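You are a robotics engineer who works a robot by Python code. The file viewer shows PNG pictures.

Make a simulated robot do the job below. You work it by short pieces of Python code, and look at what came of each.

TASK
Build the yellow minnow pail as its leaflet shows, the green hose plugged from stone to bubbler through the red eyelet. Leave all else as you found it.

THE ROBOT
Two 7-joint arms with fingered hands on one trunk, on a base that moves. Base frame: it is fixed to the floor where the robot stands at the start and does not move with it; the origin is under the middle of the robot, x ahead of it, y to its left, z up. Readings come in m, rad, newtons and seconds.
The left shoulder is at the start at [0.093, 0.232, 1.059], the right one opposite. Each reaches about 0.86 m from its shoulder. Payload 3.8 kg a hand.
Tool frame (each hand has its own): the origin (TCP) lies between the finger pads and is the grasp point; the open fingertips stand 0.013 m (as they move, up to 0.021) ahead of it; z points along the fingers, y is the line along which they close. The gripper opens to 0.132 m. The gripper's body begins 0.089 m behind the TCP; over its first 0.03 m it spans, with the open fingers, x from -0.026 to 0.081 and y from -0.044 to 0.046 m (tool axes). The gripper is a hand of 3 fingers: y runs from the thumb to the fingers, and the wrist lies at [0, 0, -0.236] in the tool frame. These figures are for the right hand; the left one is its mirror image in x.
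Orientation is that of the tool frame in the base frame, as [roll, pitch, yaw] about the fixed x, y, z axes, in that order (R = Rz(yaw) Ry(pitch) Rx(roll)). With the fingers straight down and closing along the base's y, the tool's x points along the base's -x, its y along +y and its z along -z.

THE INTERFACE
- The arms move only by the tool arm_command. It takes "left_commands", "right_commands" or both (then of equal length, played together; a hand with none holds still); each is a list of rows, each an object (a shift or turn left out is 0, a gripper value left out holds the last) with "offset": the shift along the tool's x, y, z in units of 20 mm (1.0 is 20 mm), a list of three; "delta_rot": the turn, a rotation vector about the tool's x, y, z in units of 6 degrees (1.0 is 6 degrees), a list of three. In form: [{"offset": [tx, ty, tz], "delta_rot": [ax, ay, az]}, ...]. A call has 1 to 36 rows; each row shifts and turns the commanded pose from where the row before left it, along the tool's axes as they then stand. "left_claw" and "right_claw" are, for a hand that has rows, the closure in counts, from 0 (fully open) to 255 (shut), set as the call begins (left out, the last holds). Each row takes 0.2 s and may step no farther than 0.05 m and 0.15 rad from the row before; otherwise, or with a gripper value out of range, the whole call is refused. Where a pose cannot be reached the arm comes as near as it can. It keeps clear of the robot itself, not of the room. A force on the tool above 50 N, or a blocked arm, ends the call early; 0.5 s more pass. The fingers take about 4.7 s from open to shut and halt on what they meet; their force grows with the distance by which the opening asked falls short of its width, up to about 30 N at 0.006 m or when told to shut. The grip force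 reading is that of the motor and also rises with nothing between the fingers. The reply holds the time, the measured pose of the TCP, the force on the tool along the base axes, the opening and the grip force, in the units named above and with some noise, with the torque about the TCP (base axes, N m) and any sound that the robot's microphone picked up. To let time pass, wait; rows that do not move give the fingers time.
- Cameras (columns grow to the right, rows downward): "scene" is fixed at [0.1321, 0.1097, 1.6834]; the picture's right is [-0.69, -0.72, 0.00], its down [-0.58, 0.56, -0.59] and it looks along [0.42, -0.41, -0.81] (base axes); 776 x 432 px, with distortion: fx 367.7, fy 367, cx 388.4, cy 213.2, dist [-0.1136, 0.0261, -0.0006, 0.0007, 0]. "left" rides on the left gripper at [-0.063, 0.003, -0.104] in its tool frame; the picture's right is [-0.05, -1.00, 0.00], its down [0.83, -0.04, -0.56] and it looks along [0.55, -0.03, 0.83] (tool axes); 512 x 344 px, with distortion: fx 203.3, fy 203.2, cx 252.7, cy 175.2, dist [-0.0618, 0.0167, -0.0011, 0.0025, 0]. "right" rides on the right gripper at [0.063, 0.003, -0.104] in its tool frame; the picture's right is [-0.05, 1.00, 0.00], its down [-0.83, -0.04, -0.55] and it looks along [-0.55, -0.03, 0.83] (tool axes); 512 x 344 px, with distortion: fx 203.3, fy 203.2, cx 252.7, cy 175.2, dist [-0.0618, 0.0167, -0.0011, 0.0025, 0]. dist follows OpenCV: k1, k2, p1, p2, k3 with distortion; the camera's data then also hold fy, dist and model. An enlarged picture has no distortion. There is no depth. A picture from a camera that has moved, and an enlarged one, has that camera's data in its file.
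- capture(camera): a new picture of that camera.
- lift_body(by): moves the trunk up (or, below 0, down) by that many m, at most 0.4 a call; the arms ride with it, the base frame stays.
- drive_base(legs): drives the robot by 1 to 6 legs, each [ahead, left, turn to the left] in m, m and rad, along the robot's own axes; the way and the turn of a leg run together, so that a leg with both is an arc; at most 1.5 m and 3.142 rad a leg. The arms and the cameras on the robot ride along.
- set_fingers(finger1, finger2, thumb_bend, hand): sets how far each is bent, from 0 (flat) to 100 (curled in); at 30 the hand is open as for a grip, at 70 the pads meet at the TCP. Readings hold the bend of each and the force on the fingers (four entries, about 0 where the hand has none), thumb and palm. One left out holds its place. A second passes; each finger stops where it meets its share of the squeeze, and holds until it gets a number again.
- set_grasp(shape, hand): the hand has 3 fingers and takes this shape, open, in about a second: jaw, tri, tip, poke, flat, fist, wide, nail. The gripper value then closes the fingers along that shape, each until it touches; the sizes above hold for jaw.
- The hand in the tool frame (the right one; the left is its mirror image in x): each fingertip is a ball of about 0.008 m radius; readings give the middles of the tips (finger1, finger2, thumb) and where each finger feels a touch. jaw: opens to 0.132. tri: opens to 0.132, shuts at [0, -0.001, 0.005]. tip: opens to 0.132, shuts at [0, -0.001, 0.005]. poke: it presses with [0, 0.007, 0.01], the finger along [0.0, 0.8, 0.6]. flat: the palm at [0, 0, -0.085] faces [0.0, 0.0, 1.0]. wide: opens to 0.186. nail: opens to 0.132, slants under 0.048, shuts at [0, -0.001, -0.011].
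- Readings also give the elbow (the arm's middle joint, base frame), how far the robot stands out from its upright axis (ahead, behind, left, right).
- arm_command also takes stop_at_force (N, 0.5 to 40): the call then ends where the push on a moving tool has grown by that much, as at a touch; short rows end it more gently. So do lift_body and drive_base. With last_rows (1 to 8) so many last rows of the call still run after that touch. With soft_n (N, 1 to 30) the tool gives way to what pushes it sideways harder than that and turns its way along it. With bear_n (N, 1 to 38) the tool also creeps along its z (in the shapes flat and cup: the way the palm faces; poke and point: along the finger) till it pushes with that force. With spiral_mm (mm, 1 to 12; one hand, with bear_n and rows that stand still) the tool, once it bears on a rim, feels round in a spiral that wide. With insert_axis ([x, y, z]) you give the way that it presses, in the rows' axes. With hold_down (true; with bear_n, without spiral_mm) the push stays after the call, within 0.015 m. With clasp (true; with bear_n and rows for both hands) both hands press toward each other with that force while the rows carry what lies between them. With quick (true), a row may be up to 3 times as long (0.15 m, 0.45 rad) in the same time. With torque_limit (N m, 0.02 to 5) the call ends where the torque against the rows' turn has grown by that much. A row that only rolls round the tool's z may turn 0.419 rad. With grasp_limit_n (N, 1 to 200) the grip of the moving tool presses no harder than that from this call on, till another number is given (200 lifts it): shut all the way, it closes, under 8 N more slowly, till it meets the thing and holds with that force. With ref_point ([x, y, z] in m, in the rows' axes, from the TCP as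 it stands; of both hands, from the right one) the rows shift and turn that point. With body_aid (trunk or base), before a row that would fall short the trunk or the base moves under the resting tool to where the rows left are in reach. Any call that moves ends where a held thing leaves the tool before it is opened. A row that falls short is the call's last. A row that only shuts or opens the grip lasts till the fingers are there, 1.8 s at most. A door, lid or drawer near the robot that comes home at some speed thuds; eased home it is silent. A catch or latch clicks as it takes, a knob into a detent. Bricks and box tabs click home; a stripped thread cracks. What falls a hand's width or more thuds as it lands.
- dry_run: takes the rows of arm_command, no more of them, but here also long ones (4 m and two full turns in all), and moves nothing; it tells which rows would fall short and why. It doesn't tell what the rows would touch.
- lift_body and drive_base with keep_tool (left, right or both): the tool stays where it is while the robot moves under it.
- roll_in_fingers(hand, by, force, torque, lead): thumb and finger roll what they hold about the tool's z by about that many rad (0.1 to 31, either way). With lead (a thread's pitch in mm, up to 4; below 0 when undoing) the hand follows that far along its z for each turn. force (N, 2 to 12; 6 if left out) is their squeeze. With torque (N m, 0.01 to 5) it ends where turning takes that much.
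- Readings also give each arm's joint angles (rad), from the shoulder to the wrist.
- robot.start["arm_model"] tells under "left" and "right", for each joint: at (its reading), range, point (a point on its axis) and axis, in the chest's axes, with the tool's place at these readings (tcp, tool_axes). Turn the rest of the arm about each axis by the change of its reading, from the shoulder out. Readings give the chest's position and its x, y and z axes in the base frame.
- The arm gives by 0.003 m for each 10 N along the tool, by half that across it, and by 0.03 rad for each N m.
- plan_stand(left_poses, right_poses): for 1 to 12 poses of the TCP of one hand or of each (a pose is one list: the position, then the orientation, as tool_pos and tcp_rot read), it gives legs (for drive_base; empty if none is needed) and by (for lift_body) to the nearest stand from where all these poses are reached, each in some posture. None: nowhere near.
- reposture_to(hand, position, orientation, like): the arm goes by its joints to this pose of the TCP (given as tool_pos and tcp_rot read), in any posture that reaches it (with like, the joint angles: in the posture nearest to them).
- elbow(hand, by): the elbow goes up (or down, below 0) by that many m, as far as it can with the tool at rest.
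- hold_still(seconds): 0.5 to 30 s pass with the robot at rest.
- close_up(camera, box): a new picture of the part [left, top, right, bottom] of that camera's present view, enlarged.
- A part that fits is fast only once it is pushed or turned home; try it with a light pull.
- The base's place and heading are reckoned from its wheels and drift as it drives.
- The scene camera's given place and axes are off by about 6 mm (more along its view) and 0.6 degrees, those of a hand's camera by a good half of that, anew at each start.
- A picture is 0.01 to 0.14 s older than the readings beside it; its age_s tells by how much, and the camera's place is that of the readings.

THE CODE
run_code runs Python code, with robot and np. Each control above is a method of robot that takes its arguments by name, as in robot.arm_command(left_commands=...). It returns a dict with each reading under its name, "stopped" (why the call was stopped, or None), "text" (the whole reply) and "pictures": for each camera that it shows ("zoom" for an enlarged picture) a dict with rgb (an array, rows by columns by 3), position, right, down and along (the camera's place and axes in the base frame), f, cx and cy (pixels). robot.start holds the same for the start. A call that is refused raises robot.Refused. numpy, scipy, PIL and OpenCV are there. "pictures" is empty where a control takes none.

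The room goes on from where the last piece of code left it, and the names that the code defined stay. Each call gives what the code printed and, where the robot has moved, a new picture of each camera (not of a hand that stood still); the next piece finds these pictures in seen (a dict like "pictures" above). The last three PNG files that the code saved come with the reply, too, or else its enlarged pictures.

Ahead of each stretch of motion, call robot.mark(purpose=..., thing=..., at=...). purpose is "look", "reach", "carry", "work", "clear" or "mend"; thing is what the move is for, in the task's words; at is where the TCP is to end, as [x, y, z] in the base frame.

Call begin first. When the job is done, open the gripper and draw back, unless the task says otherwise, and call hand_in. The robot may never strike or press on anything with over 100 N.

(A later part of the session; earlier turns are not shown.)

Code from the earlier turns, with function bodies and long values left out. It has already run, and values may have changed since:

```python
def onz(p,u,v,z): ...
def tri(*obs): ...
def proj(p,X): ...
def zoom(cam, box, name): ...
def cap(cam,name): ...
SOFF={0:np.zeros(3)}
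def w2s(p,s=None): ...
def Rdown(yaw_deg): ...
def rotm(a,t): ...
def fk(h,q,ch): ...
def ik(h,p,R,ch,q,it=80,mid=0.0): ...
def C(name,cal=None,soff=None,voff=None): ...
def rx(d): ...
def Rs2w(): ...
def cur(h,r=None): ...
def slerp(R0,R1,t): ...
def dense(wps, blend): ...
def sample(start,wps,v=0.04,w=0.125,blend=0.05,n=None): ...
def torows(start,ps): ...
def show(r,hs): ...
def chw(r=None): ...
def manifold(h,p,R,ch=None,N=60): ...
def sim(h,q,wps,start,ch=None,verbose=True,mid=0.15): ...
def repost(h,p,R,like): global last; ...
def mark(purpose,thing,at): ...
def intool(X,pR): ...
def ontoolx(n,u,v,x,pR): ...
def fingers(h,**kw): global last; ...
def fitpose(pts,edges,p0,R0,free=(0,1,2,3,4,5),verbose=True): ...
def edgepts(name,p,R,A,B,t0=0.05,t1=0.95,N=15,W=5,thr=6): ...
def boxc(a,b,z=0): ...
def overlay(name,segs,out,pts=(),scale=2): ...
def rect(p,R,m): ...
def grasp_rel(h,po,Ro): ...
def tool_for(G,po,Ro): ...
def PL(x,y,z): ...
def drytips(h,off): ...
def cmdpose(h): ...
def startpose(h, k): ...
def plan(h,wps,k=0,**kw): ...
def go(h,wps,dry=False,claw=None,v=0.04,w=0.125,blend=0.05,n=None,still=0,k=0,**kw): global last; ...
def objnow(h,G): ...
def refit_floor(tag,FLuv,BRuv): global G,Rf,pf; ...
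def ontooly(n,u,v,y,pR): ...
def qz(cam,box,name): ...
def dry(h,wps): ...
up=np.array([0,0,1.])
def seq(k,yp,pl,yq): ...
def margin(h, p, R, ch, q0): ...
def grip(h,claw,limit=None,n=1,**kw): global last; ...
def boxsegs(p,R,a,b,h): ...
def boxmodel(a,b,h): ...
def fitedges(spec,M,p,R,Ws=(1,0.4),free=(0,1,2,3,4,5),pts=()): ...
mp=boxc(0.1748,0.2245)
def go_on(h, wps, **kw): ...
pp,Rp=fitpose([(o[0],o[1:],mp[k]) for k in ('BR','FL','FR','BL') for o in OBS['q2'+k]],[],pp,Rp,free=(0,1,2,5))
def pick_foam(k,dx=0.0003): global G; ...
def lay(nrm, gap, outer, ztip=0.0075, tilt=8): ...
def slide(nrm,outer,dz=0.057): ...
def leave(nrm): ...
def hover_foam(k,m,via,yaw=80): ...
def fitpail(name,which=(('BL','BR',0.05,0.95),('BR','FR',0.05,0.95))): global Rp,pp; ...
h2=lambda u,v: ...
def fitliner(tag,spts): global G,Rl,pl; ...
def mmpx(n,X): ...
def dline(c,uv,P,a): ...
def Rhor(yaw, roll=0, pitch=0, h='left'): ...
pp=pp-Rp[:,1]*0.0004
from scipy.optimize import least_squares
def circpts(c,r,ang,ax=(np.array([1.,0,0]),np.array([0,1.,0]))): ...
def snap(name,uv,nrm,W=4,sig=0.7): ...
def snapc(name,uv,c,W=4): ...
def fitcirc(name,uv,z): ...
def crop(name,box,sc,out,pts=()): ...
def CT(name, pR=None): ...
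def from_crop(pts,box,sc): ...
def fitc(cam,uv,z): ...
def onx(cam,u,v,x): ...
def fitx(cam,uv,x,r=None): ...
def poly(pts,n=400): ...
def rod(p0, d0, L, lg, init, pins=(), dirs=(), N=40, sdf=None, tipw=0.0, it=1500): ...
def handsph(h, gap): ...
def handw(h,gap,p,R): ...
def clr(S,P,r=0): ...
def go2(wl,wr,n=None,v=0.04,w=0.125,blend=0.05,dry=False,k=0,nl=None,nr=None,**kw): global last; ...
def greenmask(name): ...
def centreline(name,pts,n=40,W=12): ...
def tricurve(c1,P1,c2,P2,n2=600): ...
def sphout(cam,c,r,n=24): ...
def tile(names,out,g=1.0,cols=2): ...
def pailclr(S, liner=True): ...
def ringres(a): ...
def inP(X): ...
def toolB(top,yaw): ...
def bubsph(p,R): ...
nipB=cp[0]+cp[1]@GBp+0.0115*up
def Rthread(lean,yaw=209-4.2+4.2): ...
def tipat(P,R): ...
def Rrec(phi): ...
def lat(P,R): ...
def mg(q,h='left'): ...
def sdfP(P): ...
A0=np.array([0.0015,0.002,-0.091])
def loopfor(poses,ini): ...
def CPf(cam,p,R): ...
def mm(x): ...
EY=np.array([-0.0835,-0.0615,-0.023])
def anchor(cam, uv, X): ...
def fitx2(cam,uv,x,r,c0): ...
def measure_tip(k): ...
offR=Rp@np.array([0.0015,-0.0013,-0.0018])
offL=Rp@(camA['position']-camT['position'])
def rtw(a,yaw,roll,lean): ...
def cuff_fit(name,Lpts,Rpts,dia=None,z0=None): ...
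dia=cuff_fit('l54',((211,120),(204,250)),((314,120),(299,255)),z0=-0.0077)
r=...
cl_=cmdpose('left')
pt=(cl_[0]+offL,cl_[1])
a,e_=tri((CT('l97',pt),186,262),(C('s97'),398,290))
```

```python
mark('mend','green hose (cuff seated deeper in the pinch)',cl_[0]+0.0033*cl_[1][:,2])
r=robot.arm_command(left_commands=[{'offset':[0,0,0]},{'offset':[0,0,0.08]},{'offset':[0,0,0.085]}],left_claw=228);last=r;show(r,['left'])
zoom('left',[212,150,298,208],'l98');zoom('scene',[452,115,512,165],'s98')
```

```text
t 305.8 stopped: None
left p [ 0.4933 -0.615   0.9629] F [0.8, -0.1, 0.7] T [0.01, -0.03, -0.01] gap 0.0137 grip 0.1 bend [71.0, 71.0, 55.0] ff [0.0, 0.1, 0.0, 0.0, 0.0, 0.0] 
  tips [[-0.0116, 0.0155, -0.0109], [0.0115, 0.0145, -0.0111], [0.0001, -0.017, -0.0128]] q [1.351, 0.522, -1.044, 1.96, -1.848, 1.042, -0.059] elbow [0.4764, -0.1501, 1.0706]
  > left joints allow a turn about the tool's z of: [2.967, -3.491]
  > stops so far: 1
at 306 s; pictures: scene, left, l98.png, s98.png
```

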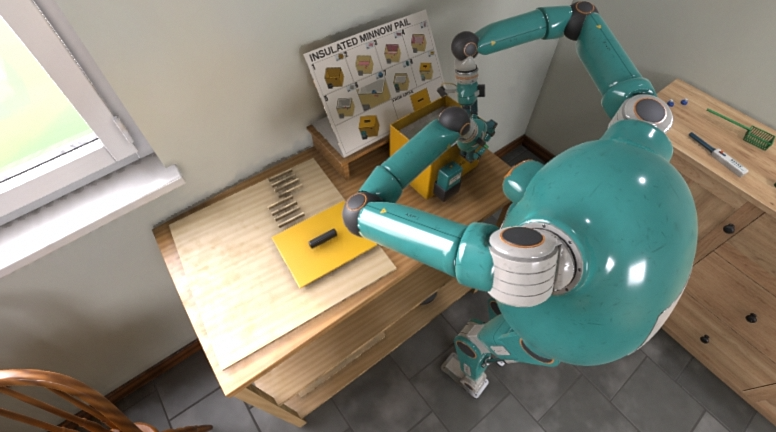

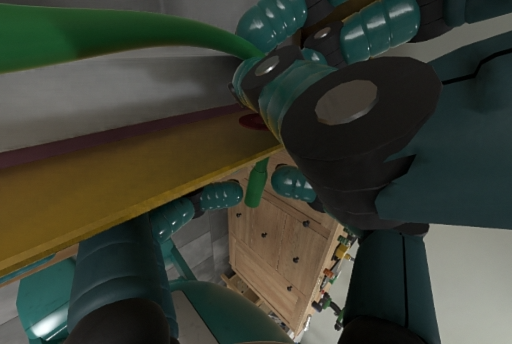

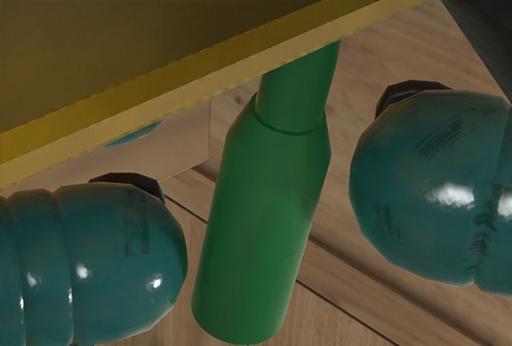

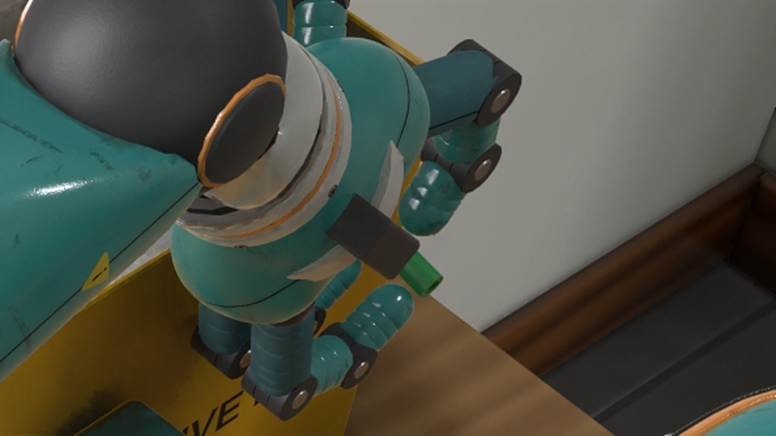

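```python
c_=cuff_fit('l98',((224,150),(193,292)),((327,170),(287,310)),dia);print(mm(c_),mm(onz(CT('l98'),236,313,c_[2]+0.0008)))
if -0.0115<c_[2]<-0.0088:
    r=robot.arm_command(left_commands=[{'offset':[0,0,0]}]*2,left_claw=255,grasp_limit_n=5);last=r;show(r,['left'])
    zoom('left',[212,150,298,208],'l99');zoom('scene',[452,115,512,165],'s99')
```

```text
[  8.3  -0.6 -10.3] [19.6  0.9 -9.5]
t 307.1 stopped: None
left p [ 0.4933 -0.6149  0.963 ] F [-1.0, 0.1, -0.2] T [0.02, 0.02, -0.02] gap 0.005 grip 5.5 bend [75.0, 73.0, 58.0] ff [1.5, 1.4, 0.0, 0.1, 4.1, 0.0] 
  tips [[-0.0117, 0.0068, -0.0111], [0.0127, 0.0111, -0.0114], [0.0004, -0.0125, -0.0127]] q [1.349, 0.522, -1.044, 1.96, -1.85, 1.042, -0.059] elbow [0.4764, -0.1501, 1.0706]
  > left_mean force: [-0.25, -0.02, 0.09]
  > left_touch: [[-0.0087, 0.0008, -0.011], [0.0124, 0.0035, -0.0103], [-0.0007, -0.006, -0.0119]]
  > right_mean force: [-0.15, 0.13, -0.37]
  > left joints allow a turn about the tool's z of: [2.967, -3.491]
  > stops so far: 1
at 307 s; pictures: scene, left, l99.png, s99.png
```

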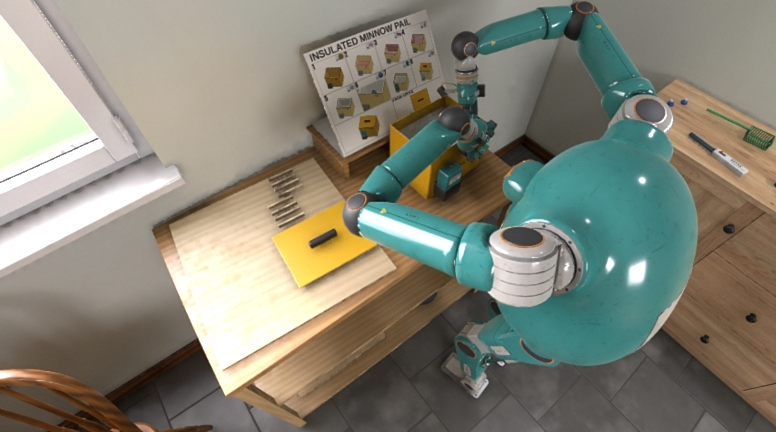

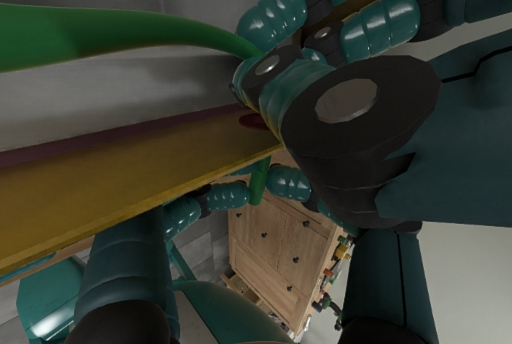

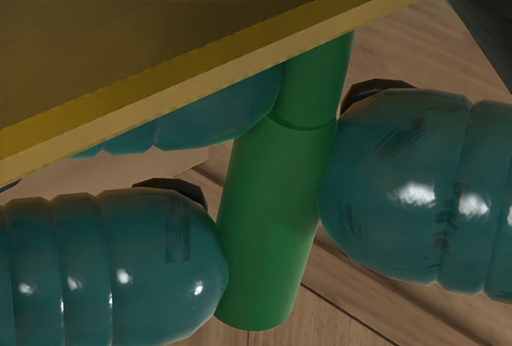

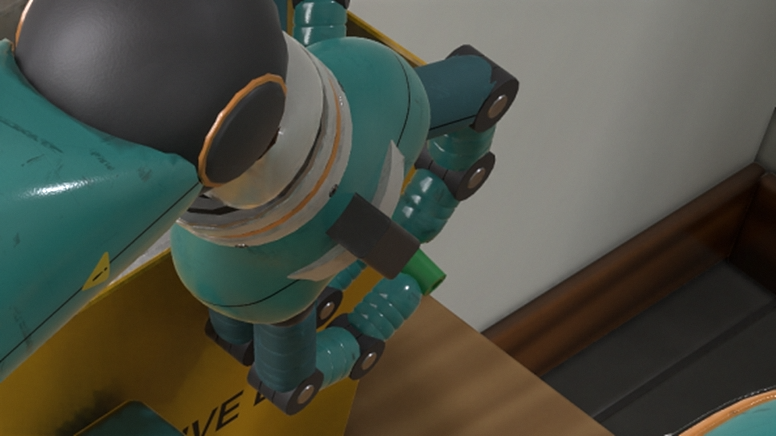

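```python
cl_=cmdpose('left');cr_=cmdpose('right')
wr=[(cr_[0]+Rp@np.array([0.008,-0.002,0.018]),cr_[1]),(cr_[0]+Rp@np.array([0.022,-0.018,0.058]),cr_[1]),(np.array([0.585,-0.79,1.06]),Rdown(200))]
ps=go('right',wr,dry=True,v=0.02,blend=0.02)
A=handw('left',0.005,cl_[0]+offL,cl_[1])
for x in [cr_]+ps:
    B=handw('right',0.015,x[0]+offR,x[1]);print(round(1000*clr(A,B),1),pailclr(B))
```

```text
13 rows every row is in reach
right fingertips at the last pose, as now bent (base frame): [[0.601, -0.779, 1.054], [0.579, -0.788, 1.054], [0.585, -0.769, 1.055]]
10.8 (np.float64(2.8), array([-64., -79., -31.]))
10.0 (np.float64(5.7), array([-42., -95.,   5.]))
10.5 (np.float64(10.5), array([-40., -96.,  15.]))
20.1 (np.float64(18.3), array([-49., -90.,   8.]))
34.7 (np.float64(21.9), array([ -43., -100.,   23.]))
48.7 (np.float64(22.4), array([ -19., -105.,   25.]))
62.8 (np.float64(27.6), array([ -15., -124.,   28.]))
73.9 (np.float64(35.0), array([ -39., -120.,   37.]))
86.4 (np.float64(44.4), array([ -35., -138.,   40.]))
100.5 (np.float64(58.2), array([ -31., -157.,   42.]))
115.4 (np.float64(74.3), array([ -27., -176.,   44.]))
130.5 (np.float64(91.3), array([ -23., -194.,   46.]))
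142.9 (np.float64(104.7), array([ -25., -198.,   76.]))
149.7 (np.float64(111.7), array([ -24., -206.,   77.]))
at 307 s; pictures: scene
```

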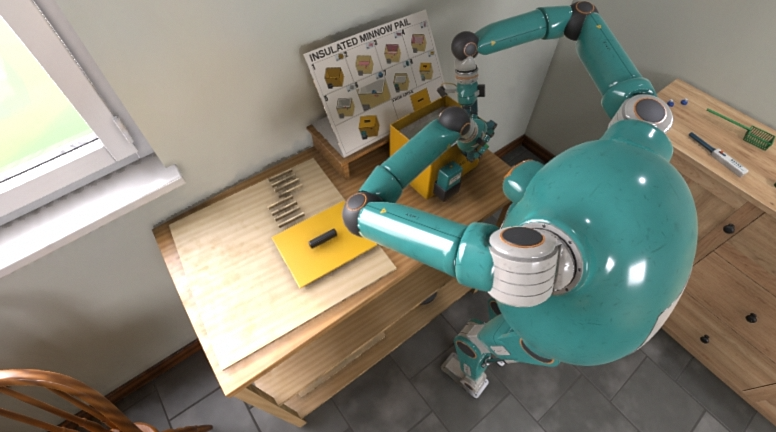

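```python
mark('clear','green hose',wr[-1][0])
r=grip('right',232,limit=200)
cap('right','R100');tile(['R100'],'t1',0.6,1)
```

```text
t 308.3 stopped: None
right p [ 0.5487 -0.6114  0.9802] F [0.6, 0.7, 0.7] T [0.01, -0.04, 0.01] gap 0.0182 grip 0.1 bend [65.0, 65.0, 64.0] ff [0.0, 0.0, 0.0, 0.0, 0.0, 0.0] 
  tips [[0.0116, 0.015, 0.0047], [-0.0121, 0.0167, 0.0045], [-0.0008, -0.0182, 0.0039]] q [1.852, 1.066, -1.56, 1.768, -1.072, 1.47, -1.056] elbow [0.4529, -0.855, 1.2571]
  > left_mean force: [-0.31, -0.12, 0.18]
  > left_touch: [[-0.0076, 0.0011, -0.0114], [0.0128, 0.0045, -0.0093], [-0.0013, -0.0057, -0.0112]]
  > right_mean force: [-0.05, 0.08, -0.08]
  > right joints allow a turn about the tool's z of: [4.538, -2.094]
  > stops so far: 1
tile 512 344
at 308 s; pictures: scene, right, R100.png, t1.png
```

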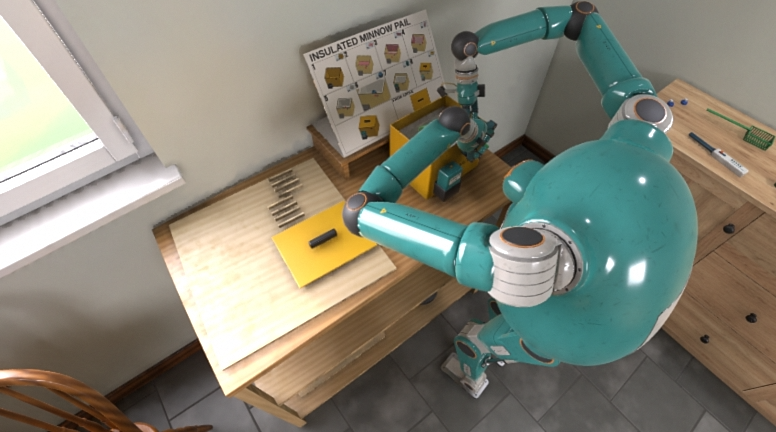

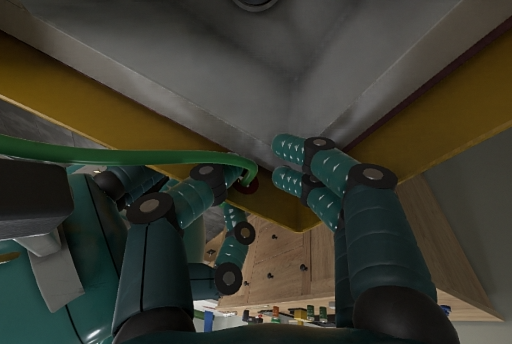

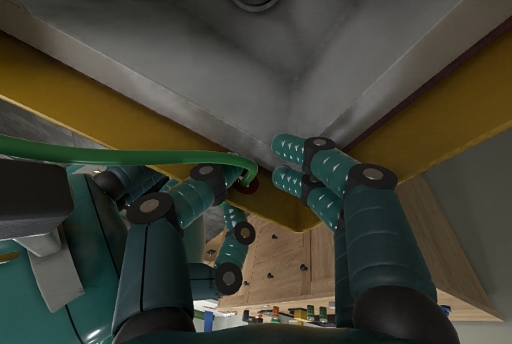

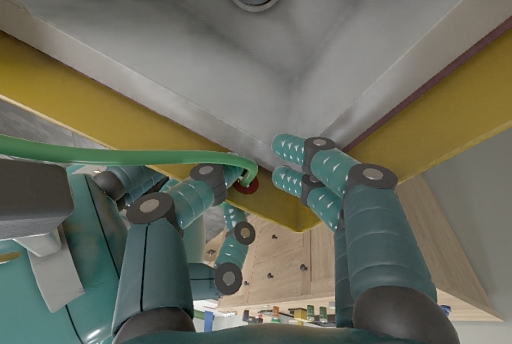

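```python
w1_=(cr_[0]+Rp@np.array([0.008,0.0,0.03]),cr_[1])
print([round(1000*clr(A,handw('right',0.018,cr_[0]+offR+(w1_[0]-cr_[0])*t,cr_[1])),1) for t in np.linspace(0,1,6)])
r=go('right',[w1_],v=0.008)
cap('right','R101');cap('left','L101');tile(['R101','L101'],'t1',0.6,2)
```

```text
[np.float64(10.7), np.float64(10.1), np.float64(9.3), np.float64(8.7), np.float64(8.3), np.float64(9.2)]
t 310.2 stopped: None
right p [ 0.5578 -0.6125  1.01  ] F [0.0, -0.9, 0.1] T [-0.01, 0.0, 0.05] gap 0.0181 grip 0.0 bend [65.0, 65.0, 64.0] ff [0.0, 0.0, 0.1, 0.0, 0.0, 0.1] 
  tips [[0.0116, 0.015, 0.0047], [-0.012, 0.0164, 0.0046], [-0.0008, -0.0182, 0.0039]] q [1.89, 1.07, -1.529, 1.721, -1.031, 1.538, -1.075] elbow [0.4539, -0.8521, 1.2694]
  > left_touch: [[-0.0082, 0.0011, -0.0117], [0.0119, 0.0043, -0.0102], [-0.0015, -0.0059, -0.0111]]
  > right joints allow a turn about the tool's z of: [4.538, -2.094]
  > stops so far: 1
  err mm [-0.297  -0.368   0.9025] deg [-0.1051 -0.0405 -0.0835] track [-0.297  -0.368   0.9025]
tile 512 344
at 310 s; pictures: scene, right, R101.png, L101.png, t1.png
```

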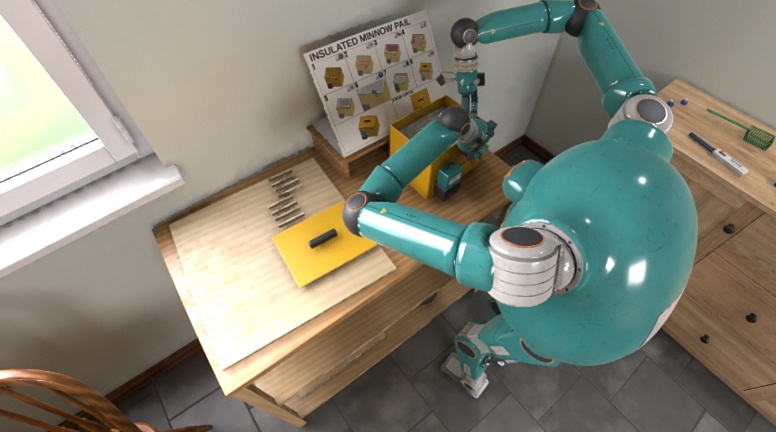

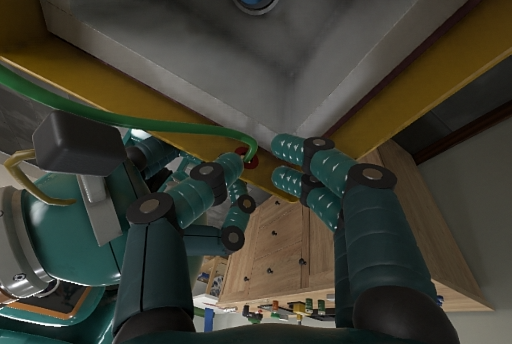

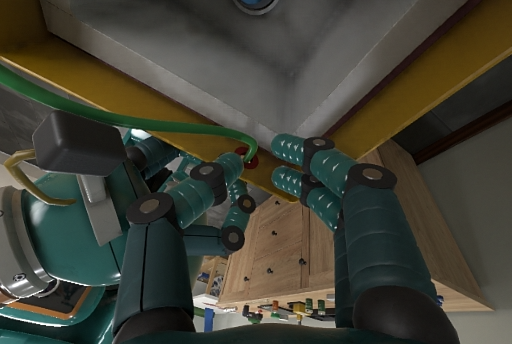

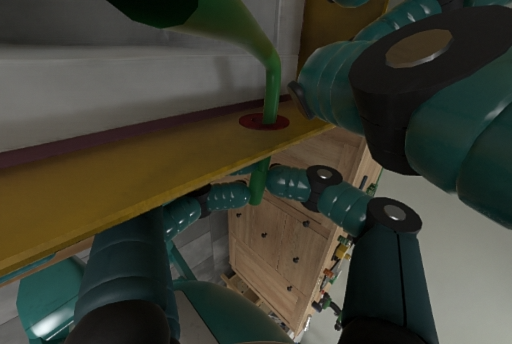

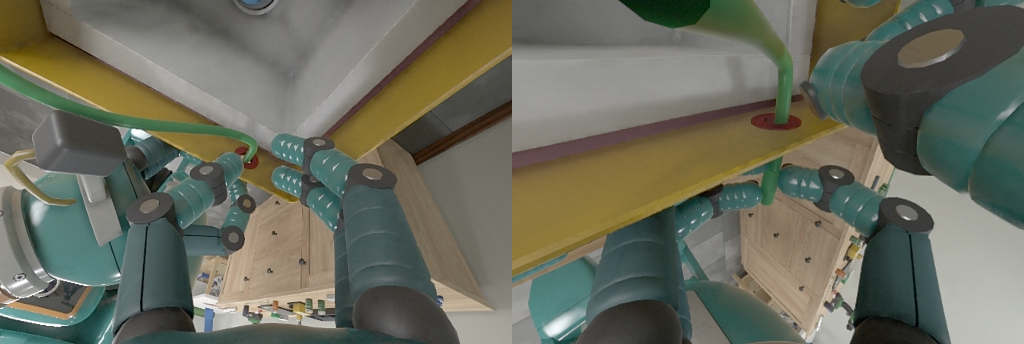

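```python
cl_=cmdpose('left');cr_=cmdpose('right')
tL=cl_[0]+Rp@np.array([-0.055,0.002,0.004])
mark('work','green hose through the red eyelet',tL)
r=go2([(tL,cl_[1])],[(cr_[0]+Rp@np.array([0.025,-0.035,0.04]),cr_[1])],v=0.005,stop_at_force=2.5)
cap('right','R102');cap('left','L102');zoom('scene',[380,85,520,205],'s102');tile(['R102','L102'],'t1',0.6,2)
```

```text
t 313.4 stopped: None
left p [ 0.442  -0.6093  0.965 ] F [-0.1, 0.2, 0.0] T [0.0, 0.01, 0.04] gap 0.0049 grip 4.8 bend [75.0, 73.0, 58.0] ff [1.4, 1.6, 0.0, 0.0, 4.2, 0.0] 
  tips [[-0.0122, 0.0066, -0.0099], [0.0127, 0.0111, -0.0114], [0.0004, -0.0125, -0.0127]] q [1.319, 0.525, -1.059, 2.143, -1.967, 1.082, 0.126] elbow [0.4717, -0.1447, 1.0628]
right p [ 0.5814 -0.6482  1.0504] F [-0.2, 0.6, 0.6] T [0.02, -0.03, 0.0] gap 0.0181 grip 0.0 bend [65.0, 65.0, 64.0] ff [0.0, 0.0, 0.0, 0.1, 0.0, 0.0] 
  tips [[0.0116, 0.015, 0.0047], [-0.012, 0.0164, 0.0046], [-0.0008, -0.0182, 0.0039]] q [1.922, 1.119, -1.501, 1.609, -1.005, 1.663, -1.185] elbow [0.4422, -0.8651, 1.2819]
  > left_touch: [[-0.0081, 0.0021, -0.0111], [0.0121, 0.0043, -0.0098], [-0.0016, -0.0063, -0.0118]]
  > left joints allow a turn about the tool's z of: [4.538, -3.491]
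  > right joints allow a turn about the tool's z of: [4.538, -1.92]
  > stops so far: 1
left err mm [ 1.8343  0.19   -1.071 ] deg [0.0295 0.178  0.0732]
right err mm [0.9494 0.7572 1.456 ] deg [-0.0375  0.078  -0.1087]
tile 512 344
at 313 s; pictures: scene, right, left, L102.png, s102.png, t1.png
```

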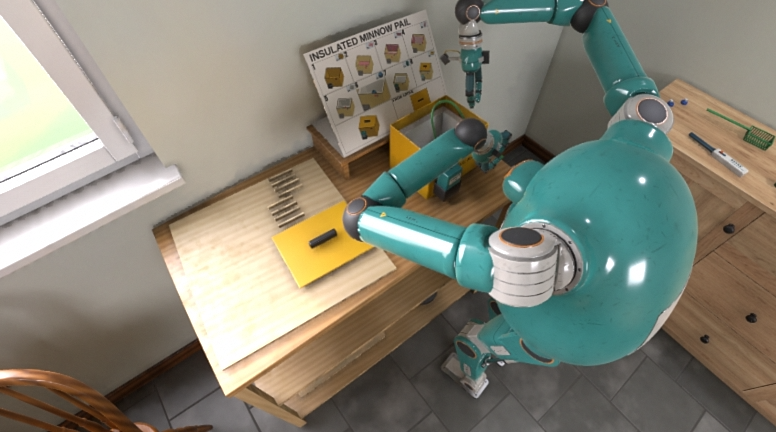

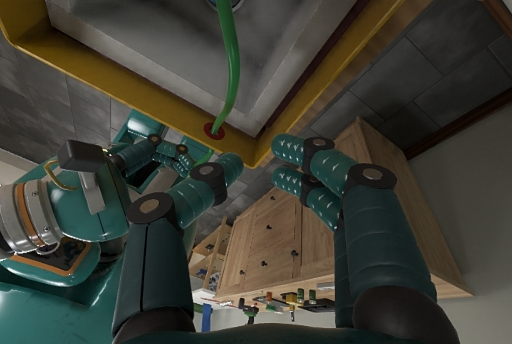

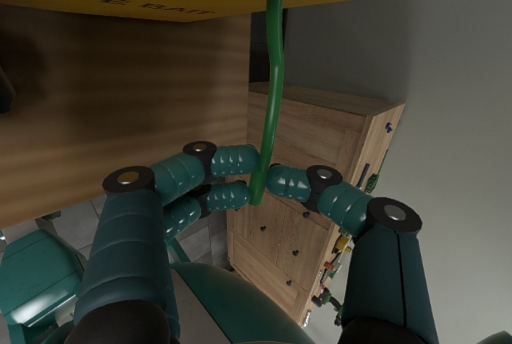

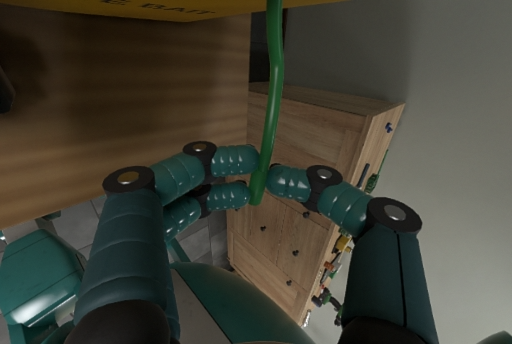

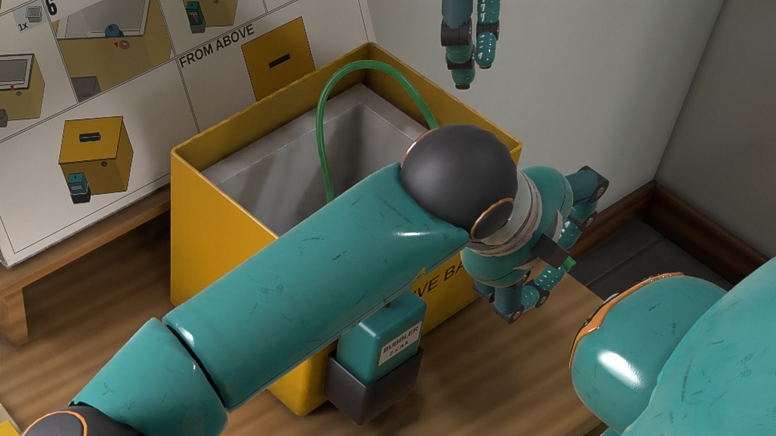

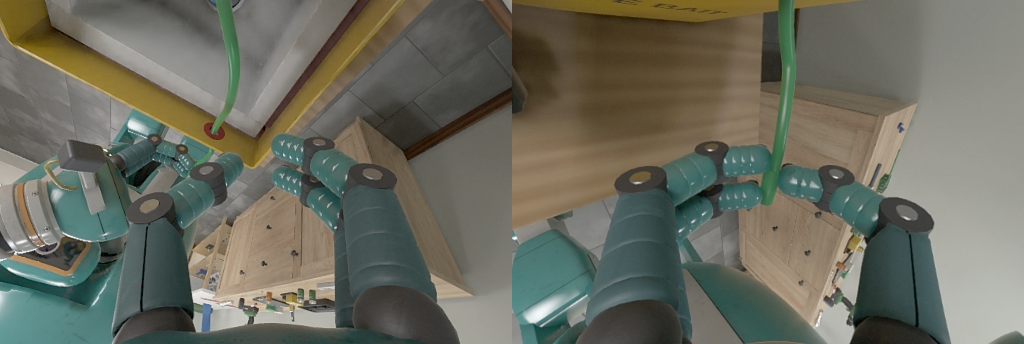

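```python
ini=np.array([A0,A0+[0,0,0.05],[-0.03,-0.03,-0.01],[-0.06,-0.055,-0.018],EY])
for L in (0.19,0.175,0.16,0.15,0.14):
    X=rod(A0,up,L,0.10,ini,pins=[(L,EY)],dirs=[(L,np.array([-0.94,-0.34,0]))],N=20);print(L,mm(X[np.argmax(X[:,2])]))
cl_=cmdpose('left');ql=np.array(last['left_joint angles'])
zoom('left',[212,150,298,208],'l102')
c_=cuff_fit('l102',((232,150),(219,215)),((314,245),(298,300)),dia);print(mm(c_))
dC=np.array([1,0.16,0.08]);dC/=np.linalg.norm(dC);cT=np.array([0.0195,-0.0012,-0.0086])
def Rplug(psi):
    R=Rhor(psi);a=R@dC;ax=np.cross(a,-up);return rotm(ax/np.linalg.norm(ax),np.arcsin(np.linalg.norm(ax)))@R
for back in (0.14,):
  dv=-back*Rp[:,0];ch=(chw()[0]+dv,chw()[1])
  for psi in (-25,-36):
    RP=Rplug(psi);hovP=(nipB+0.02*up-RP@cT,RP);plug=(nipB-0.0125*up-RP@cT,RP);print(back,psi)
    q1_,_=ik('left',*hovP,ch,[1.65,0.7,-1.93,1.88,-0.64,-1.1,-2.4]);print(np.round(q1_,2))
    path=[fk('left',ql+(q1_-ql)*t,ch)[:2] for t in np.linspace(0,1,7)[1:]]+[plug];print([list(map(int,inP(x[0]))) for x in path])
    go('left',[(p_-dv,R_) for p_,R_ in path],dry=True,v=0.03,w=0.1,blend=0.01)
    go('left',[(p_-dv,R_) for p_,R_ in (hovP,plug)],dry=True,v=0.02,w=0.08,blend=0.01);sim('left',ql,[hovP,plug],(cl_[0]+dv,cl_[1]),ch)
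```

```text
0.19 [-17.9 -33.8  -3.3]
0.175 [-23.  -33.4 -10.1]
0.16 [-41.6 -42.3 -17.1]
0.15 [-57.1 -49.6 -21.3]
0.14 [-83.4 -61.1 -22.9]
[ 8.7 -1.4 -9.2]
0.14 -25
[ 1.64  0.66 -1.82  2.11 -0.34 -1.4  -2.52]
[[-374, -101, 2], [-390, -124, 48], [-348, -132, 80], [-264, -114, 78], [-170, -51, 43], [-102, 61, 0], [-102, 61, -33]]
31 rows every row is in reach
left fingertips at the last pose, as now bent (base frame): [[0.652, -0.476, 0.973], [0.65, -0.475, 0.949], [0.641, -0.494, 0.964]]
21 rows left hand would fall short: row 12, 13, 14, 15, 16, 17, 18, 19, 20, 21 (row 12: joint 5 at its end (1 is at the shoulder); short by 0.005 m and 0.035 rad; another posture of the arm reaches the last pose; with body_aid the robot looks for a place from which the rows are in reach)
left fingertips at the last pose, as now bent (base frame): [[0.652, -0.476, 0.973], [0.65, -0.475, 0.948], [0.641, -0.494, 0.964]]
   [ 0.517 -0.49   0.994] [ 2.44 -0.04 -2.56  2.07 -2.86  1.52  1.7 ] 0.0505 elbow [ 0.28 -0.4   1.31]
   [ 0.517 -0.49   0.961] [ 2.34 -0.06 -2.56  2.01 -2.86  1.56  1.67] 0.0505 elbow [ 0.29 -0.39  1.28]
0.14 -36
[ 1.68  0.77 -1.89  2.1  -0.49 -1.15 -2.41]
[[-365, -91, -11], [-381, -108, 18], [-348, -114, 42], [-275, -98, 46], [-182, -43, 27], [-102, 59, 0], [-102, 59, -33]]
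27 rows every row is in reach
left fingertips at the last pose, as now bent (base frame): [[0.654, -0.477, 0.973], [0.652, -0.475, 0.948], [0.639, -0.493, 0.964]]
21 rows left hand would fall short: row 14, 15, 16, 17, 18, 19, 20, 21 (row 14: joint 5 at its end (1 is at the shoulder); short by 0.011 m and 0.07 rad; another posture of the arm reaches the last pose; with body_aid the robot looks for a place from which the rows are in reach)
left fingertips at the last pose, as now bent (base frame): [[0.654, -0.477, 0.973], [0.652, -0.476, 0.948], [0.639, -0.493, 0.964]]
   [ 0.517 -0.492  0.994] [ 0.33 -0.22 -0.24  2.07 -2.79  0.82 -1.87] 0.0077 elbow [ 0.08 -0.29  0.86]
   [ 0.517 -0.492  0.961] [ 0.29 -0.17 -0.27  2.01 -2.74  0.71 -1.9 ] 0.0077 elbow [ 0.07 -0.28  0.85]
at 313 s; pictures: scene, l102.png
```

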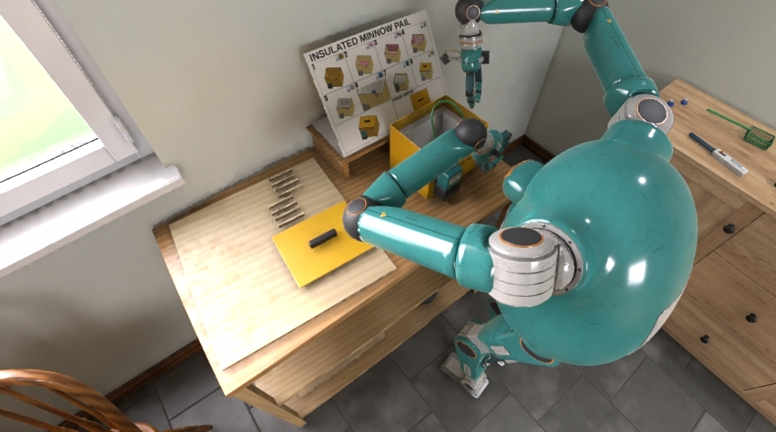

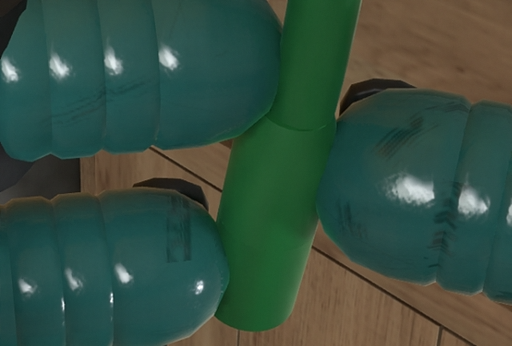

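```python
def flip_path(q0,q1,Ps,ch,n=8):
    Pp=poly(Ps,n+1);out=[]
    for i in range(1,n+1):
        t=i/n;qr_=q0+(q1-q0)*t
        s=least_squares(lambda a:np.r_[100*(fk('left',np.r_[a,qr_[4:]],ch)[0]-PL(*Pp[i])),0.3*(a-qr_[:4])],qr_[:4])
        p_,R_,_,_=fk('left',np.r_[s.x,qr_[4:]],ch);out.append((p_,R_))
    return out
for back in (0.14,0.15):
  dv=-back*Rp[:,0];ch=(chw()[0]+dv,chw()[1])
  for psi in (-30,-36):
    RP=Rplug(psi);hovP=(nipB+0.02*up-RP@cT-0.004*Rp[:,0],RP);plug=(nipB-0.0125*up-RP@cT,RP);print(back,psi)
    q1_,_=ik('left',*hovP,ch,[1.45,0.75,-1.68,1.88,-0.67,-0.96,-2.6]);print(np.round(q1_,2))
    P0=Rp.T@(cl_[0]+dv-pp)
    path=flip_path(ql,q1_,[P0,[-0.27,-0.045,-0.005],[-0.21,-0.005,0.012],[-0.15,0.038,0.010],Rp.T@(hovP[0]-pp)],ch)[:-1]+[hovP]
    for x in path: print('   ',inP(x[0]),'z',np.round(Rp.T@x[1][:,2],2),'cuff',np.round(Rp.T@x[1]@dC,2))
    go('left',[(p_-dv,R_) for p_,R_ in path+[plug]],dry=True,v=0.02,w=0.09,blend=0.01)
```

```text
0.14 -30
[ 1.44  0.75 -1.62  2.13 -0.43 -1.21 -2.7 ]
    [-285.5  -53.   -12.9] z [-0.01 -0.8  -0.6 ] cuff [-0.94  0.15 -0.31]
    [-260.4  -39.4   -0.9] z [ 0.   -0.9  -0.44] cuff [-0.89  0.13 -0.44]
    [-235.2  -23.1    7.3] z [ 0.09 -0.96 -0.28] cuff [-0.82  0.   -0.57]
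    [-210.1   -5.1   12. ] z [ 0.24 -0.96 -0.13] cuff [-0.71 -0.17 -0.68]
    [-185.1   13.6   13.3] z [ 0.42 -0.9  -0.04] cuff [-0.55 -0.31 -0.78]
    [-159.9   31.6   11.5] z [ 0.61 -0.79 -0.01] cuff [-0.35 -0.36 -0.87]
    [-133.8   47.5    6.7] z [ 0.77 -0.64 -0.03] cuff [-0.15 -0.26 -0.96]
    [-106.3   60.1   -0.7] z [ 0.89 -0.44 -0.08] cuff [ 0.  0. -1.]
26 rows every row is in reach
left fingertips at the last pose, as now bent (base frame): [[0.653, -0.476, 0.973], [0.651, -0.475, 0.949], [0.64, -0.494, 0.964]]
0.14 -36
[ 1.46  0.81 -1.65  2.12 -0.49 -1.06 -2.63]
    [-285.6  -53.   -12.9] z [-0.01 -0.79 -0.61] cuff [-0.94  0.16 -0.32]
    [-260.5  -39.5   -0.9] z [ 0.   -0.88 -0.47] cuff [-0.88  0.15 -0.45]
    [-235.4  -23.3    7.3] z [ 0.07 -0.94 -0.32] cuff [-0.81  0.05 -0.58]
    [-210.3   -5.3   12. ] z [ 0.21 -0.96 -0.19] cuff [-0.71 -0.1  -0.7 ]
    [-185.5   13.4   13.3] z [ 0.37 -0.92 -0.09] cuff [-0.55 -0.23 -0.8 ]
    [-160.3   31.4   11.5] z [ 0.55 -0.83 -0.04] cuff [-0.36 -0.29 -0.89]
    [-134.1   47.1    6.8] z [ 0.71 -0.7  -0.04] cuff [-0.16 -0.22 -0.96]
    [-106.4   59.    -0.7] z [ 0.84 -0.53 -0.08] cuff [-0.  0. -1.]
25 rows every row is in reach
left fingertips at the last pose, as now bent (base frame): [[0.654, -0.477, 0.973], [0.652, -0.476, 0.949], [0.639, -0.493, 0.964]]
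0.15 -30
[ 1.45  0.75 -1.62  2.1  -0.43 -1.18 -2.68]
    [-292.3  -55.2  -14.9] z [-0.01 -0.8  -0.6 ] cuff [-0.94  0.15 -0.3 ]
    [-265.4  -42.5   -3.1] z [ 0.01 -0.89 -0.45] cuff [-0.89  0.12 -0.43]
    [-239.2  -26.1    5.8] z [ 0.09 -0.95 -0.29] cuff [-0.83  0.01 -0.56]
    [-213.4   -7.6   11.5] z [ 0.24 -0.96 -0.14] cuff [-0.71 -0.16 -0.68]
    [-187.7   11.7   13.4] z [ 0.42 -0.9  -0.05] cuff [-0.55 -0.31 -0.78]
    [-161.6   30.4   11.7] z [ 0.61 -0.79 -0.01] cuff [-0.35 -0.35 -0.87]
    [-134.6   47.     6.9] z [ 0.77 -0.64 -0.03] cuff [-0.15 -0.25 -0.96]
    [-106.3   60.1   -0.7] z [ 0.89 -0.44 -0.08] cuff [ 0.  0. -1.]
26 rows every row is in reach
left fingertips at the last pose, as now bent (base frame): [[0.663, -0.477, 0.973], [0.66, -0.476, 0.949], [0.65, -0.495, 0.964]]
0.15 -36
[ 1.47  0.81 -1.64  2.09 -0.49 -1.03 -2.62]
    [-292.4  -55.2  -14.9] z [-0.01 -0.79 -0.61] cuff [-0.94  0.15 -0.31]
    [-265.5  -42.6   -3.2] z [ 0.   -0.88 -0.48] cuff [-0.89  0.15 -0.44]
    [-239.4  -26.3    5.8] z [ 0.08 -0.94 -0.33] cuff [-0.82  0.05 -0.58]
    [-213.7   -7.8   11.5] z [ 0.21 -0.96 -0.2 ] cuff [-0.71 -0.09 -0.7 ]
    [-188.1   11.6   13.4] z [ 0.37 -0.92 -0.1 ] cuff [-0.55 -0.23 -0.8 ]
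    [-162.    30.2   11.8] z [ 0.55 -0.83 -0.05] cuff [-0.36 -0.28 -0.89]
    [-135.    46.6    7. ] z [ 0.71 -0.7  -0.05] cuff [-0.16 -0.21 -0.96]
    [-106.4   59.    -0.7] z [ 0.84 -0.53 -0.08] cuff [-0.  0. -1.]
25 rows every row is in reach
left fingertips at the last pose, as now bent (base frame): [[0.664, -0.478, 0.973], [0.662, -0.476, 0.949], [0.649, -0.494, 0.965]]
at 313 s; pictures: scene
```

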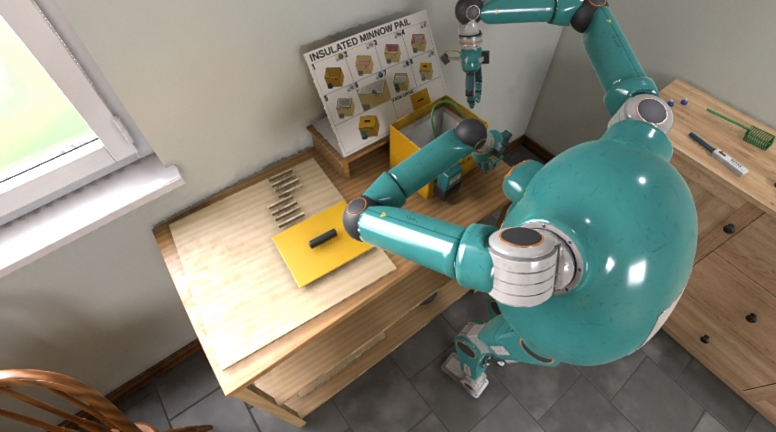

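```python
cr_=cmdpose('right');qr=np.array(last['right_joint angles']);dv=-0.135*Rp[:,0]
for P,yw,tilt in (((0.62,-0.80,1.03),125,0),((0.62,-0.80,1.03),125,20),((0.60,-0.79,1.02),115,25),((0.60,-0.79,1.02),140,25)):
    R_=rx(tilt)@Rdown(yw);P=np.array(P)
    qs,w=sim('right',qr,[(P,R_)],cr_,chw())
    c=CT('R102',(P+dv,R_));c2=CT('R102',(P+[0.01,0.04,0],R_));print(np.round(proj(c,nipB)),np.round(proj(c,PL(*EY))),inP(c['position']),'lid',np.round(proj(c2,PL(*mp['FR']))),np.round(proj(c2,PL(*mp['BR']))))
```

```text
[ 0.62 -0.8   1.03] [ 1.94  1.45 -1.66  1.7  -1.25  1.46  0.  ] 0.0 elbow [ 0.36 -0.95  1.29]
[148. 270.] [152. 230.] [ -71.1 -291.5  142.6] lid [293. 254.] [145. 182.]
   [ 0.62 -0.8   1.03] [ 1.81  1.55 -1.59  1.59 -0.96  1.35 -0.27] 0.0 elbow [ 0.34 -0.97  1.27]
[175. 212.] [174. 186.] [ -68.7 -324.8  117.6] lid [298. 225.] [162. 153.]
   [ 0.6  -0.79  1.02] [ 1.77  1.62 -1.59  1.67 -0.88  1.27 -0.12] 0.0 elbow [ 0.32 -0.98  1.27]
[190. 208.] [178. 184.] [ -98.4 -328.9   97.3] lid [308. 212.] [148. 155.]
   [ 0.6  -0.79  1.02] [ 1.74  1.62 -1.56  1.67 -0.89  1.28 -0.55] 0.0 elbow [ 0.32 -0.98  1.27]
[141. 177.] [144. 149.] [ -76.9 -311.8  104.5] lid [267. 222.] [135. 107.]
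at 313 s; pictures: scene
```

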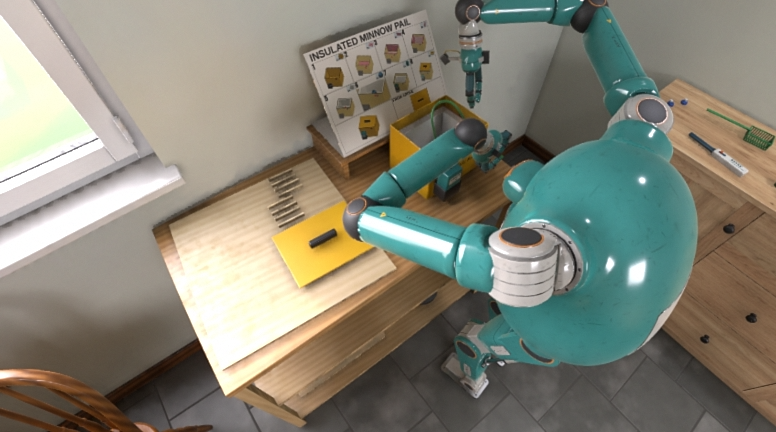

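```python
Ppark=np.array([0.60,-0.79,1.035]);Rpark=rx(22)@Rdown(112)
mark('clear','green hose',Ppark)
r=go('right',[(Ppark,Rpark)],claw=60,w=0.13)
th=last['robot x, y, heading'][2]
d=w2s(cl_[0]+dv)-w2s(cl_[0]);leg=rotm([0,0,1],-th)@d;print(leg)
mark('work','green hose through the red eyelet',cl_[0]+dv)
r=robot.drive_base(legs=[[float(leg[0]),float(leg[1]),0.0]],stop_at_force=3.0);last=r
SOFF[5]=SOFF[4].copy();cur_stand=5
show(r,['left','right']);print(r['robot x, y, heading'])
cap('right','R103');cap('left','L103');zoom('scene',[385,90,535,205],'s103')
```

```text
t 316.8 stopped: None
right p [ 0.5998 -0.79    1.0354] F [0.1, 0.3, 0.2] T [0.01, 0.02, 0.02] gap 0.1396 grip 0.0 bend [26.0, 25.0, 28.0] ff [0.0, 0.0, 0.0, 0.1, 0.0, 0.1] 
  tips [[0.0121, 0.0787, 0.0021], [-0.0114, 0.0783, 0.0022], [0.0003, -0.0809, 0.0012]] q [1.861, 1.609, -1.648, 1.684, -0.915, 1.307, -0.023] elbow [0.3238, -0.9665, 1.2777]
  > left_touch: [[-0.0086, 0.0012, -0.0108], [0.012, 0.003, -0.0101], [-0.0013, -0.0058, -0.0124]]
  > right joints allow a turn about the tool's z of: [3.142, -2.967]
  > stops so far: 1
  err mm [-0.1566 -0.0367  0.4   ] deg [ 0.0969 -0.0387  0.1086] track [-0.1566 -0.0367  0.4   ]
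[-0.1345  0.0116  0.    ]
t 320.3 stopped: None
left p [ 0.3101 -0.5995  0.9644] F [-0.2, 0.4, -0.4] T [-0.02, -0.01, -0.03] gap 0.0049 grip 5.0 bend [75.0, 73.0, 58.0] ff [1.4, 1.5, 0.1, 0.0, 4.3, 0.1] 
  tips [[-0.0122, 0.0066, -0.0099], [0.0127, 0.0111, -0.0114], [0.0004, -0.0125, -0.0127]] q [1.319, 0.525, -1.059, 2.143, -1.967, 1.082, 0.126] elbow [0.3389, -0.1364, 1.0647]
right p [ 0.4691 -0.7778  1.0358] F [0.7, 0.4, -1.3] T [0.01, 0.0, 0.02] gap 0.1396 grip 0.1 bend [26.0, 25.0, 28.0] ff [0.1, 0.1, 0.1, 0.0, 0.0, 0.0] 
  tips [[0.0121, 0.0787, 0.0021], [-0.0114, 0.0783, 0.0022], [0.0003, -0.0809, 0.0012]] q [1.861, 1.607, -1.646, 1.682, -0.915, 1.309, -0.024] elbow [0.1934, -0.9583, 1.2785]
  > left_touch: [[-0.0083, 0.0016, -0.0104], [0.012, 0.0045, -0.0103], [-0.0009, -0.0057, -0.0111]]
  > stops so far: 1
[0.008, -0.4463, 0.023]
at 320 s; pictures: scene, right, left, R103.png, L103.png, s103.png
```

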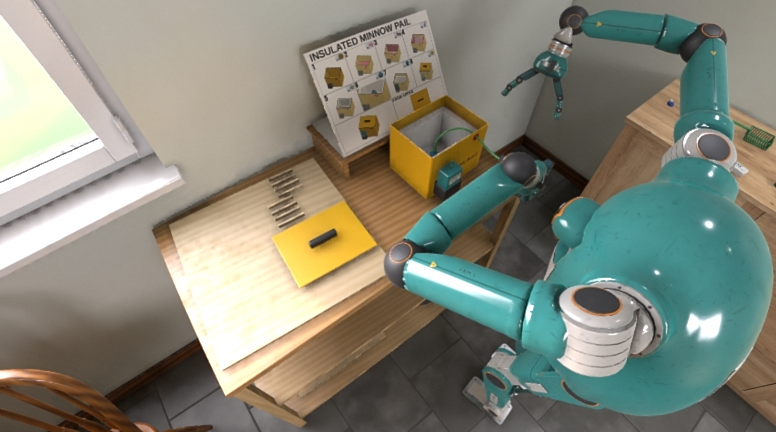

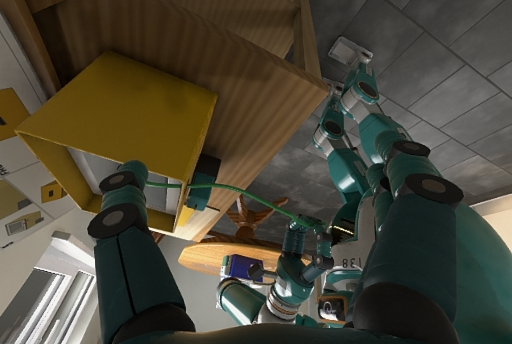

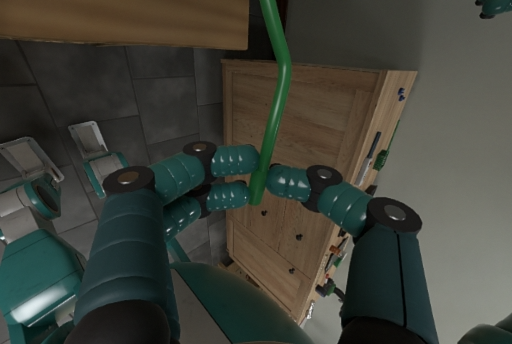

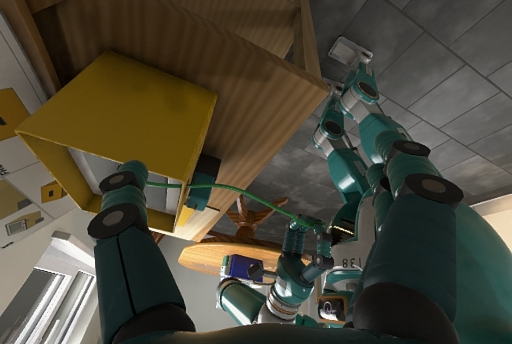

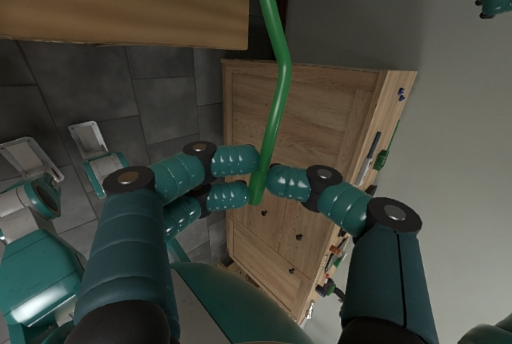

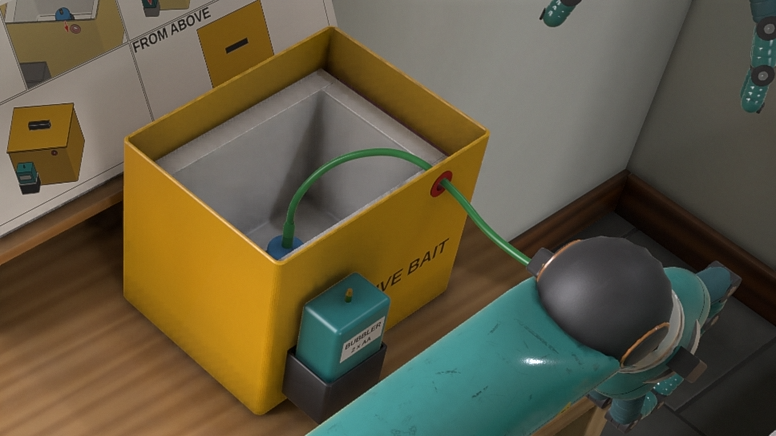

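```python
zoom('right',[135,150,255,240],'r103');zoom('scene',[428,150,478,188],'s103n')
overlay('R103',rect(pp,Rp,mp),'o1',scale=2);overlay('s103',rect(pp,Rp,mp),'o2',scale=1);tile(['r103'],'t1',0.6,1)
```

```text
tile 512 346
at 320 s; pictures: o1.png, o2.png, t1.png
```

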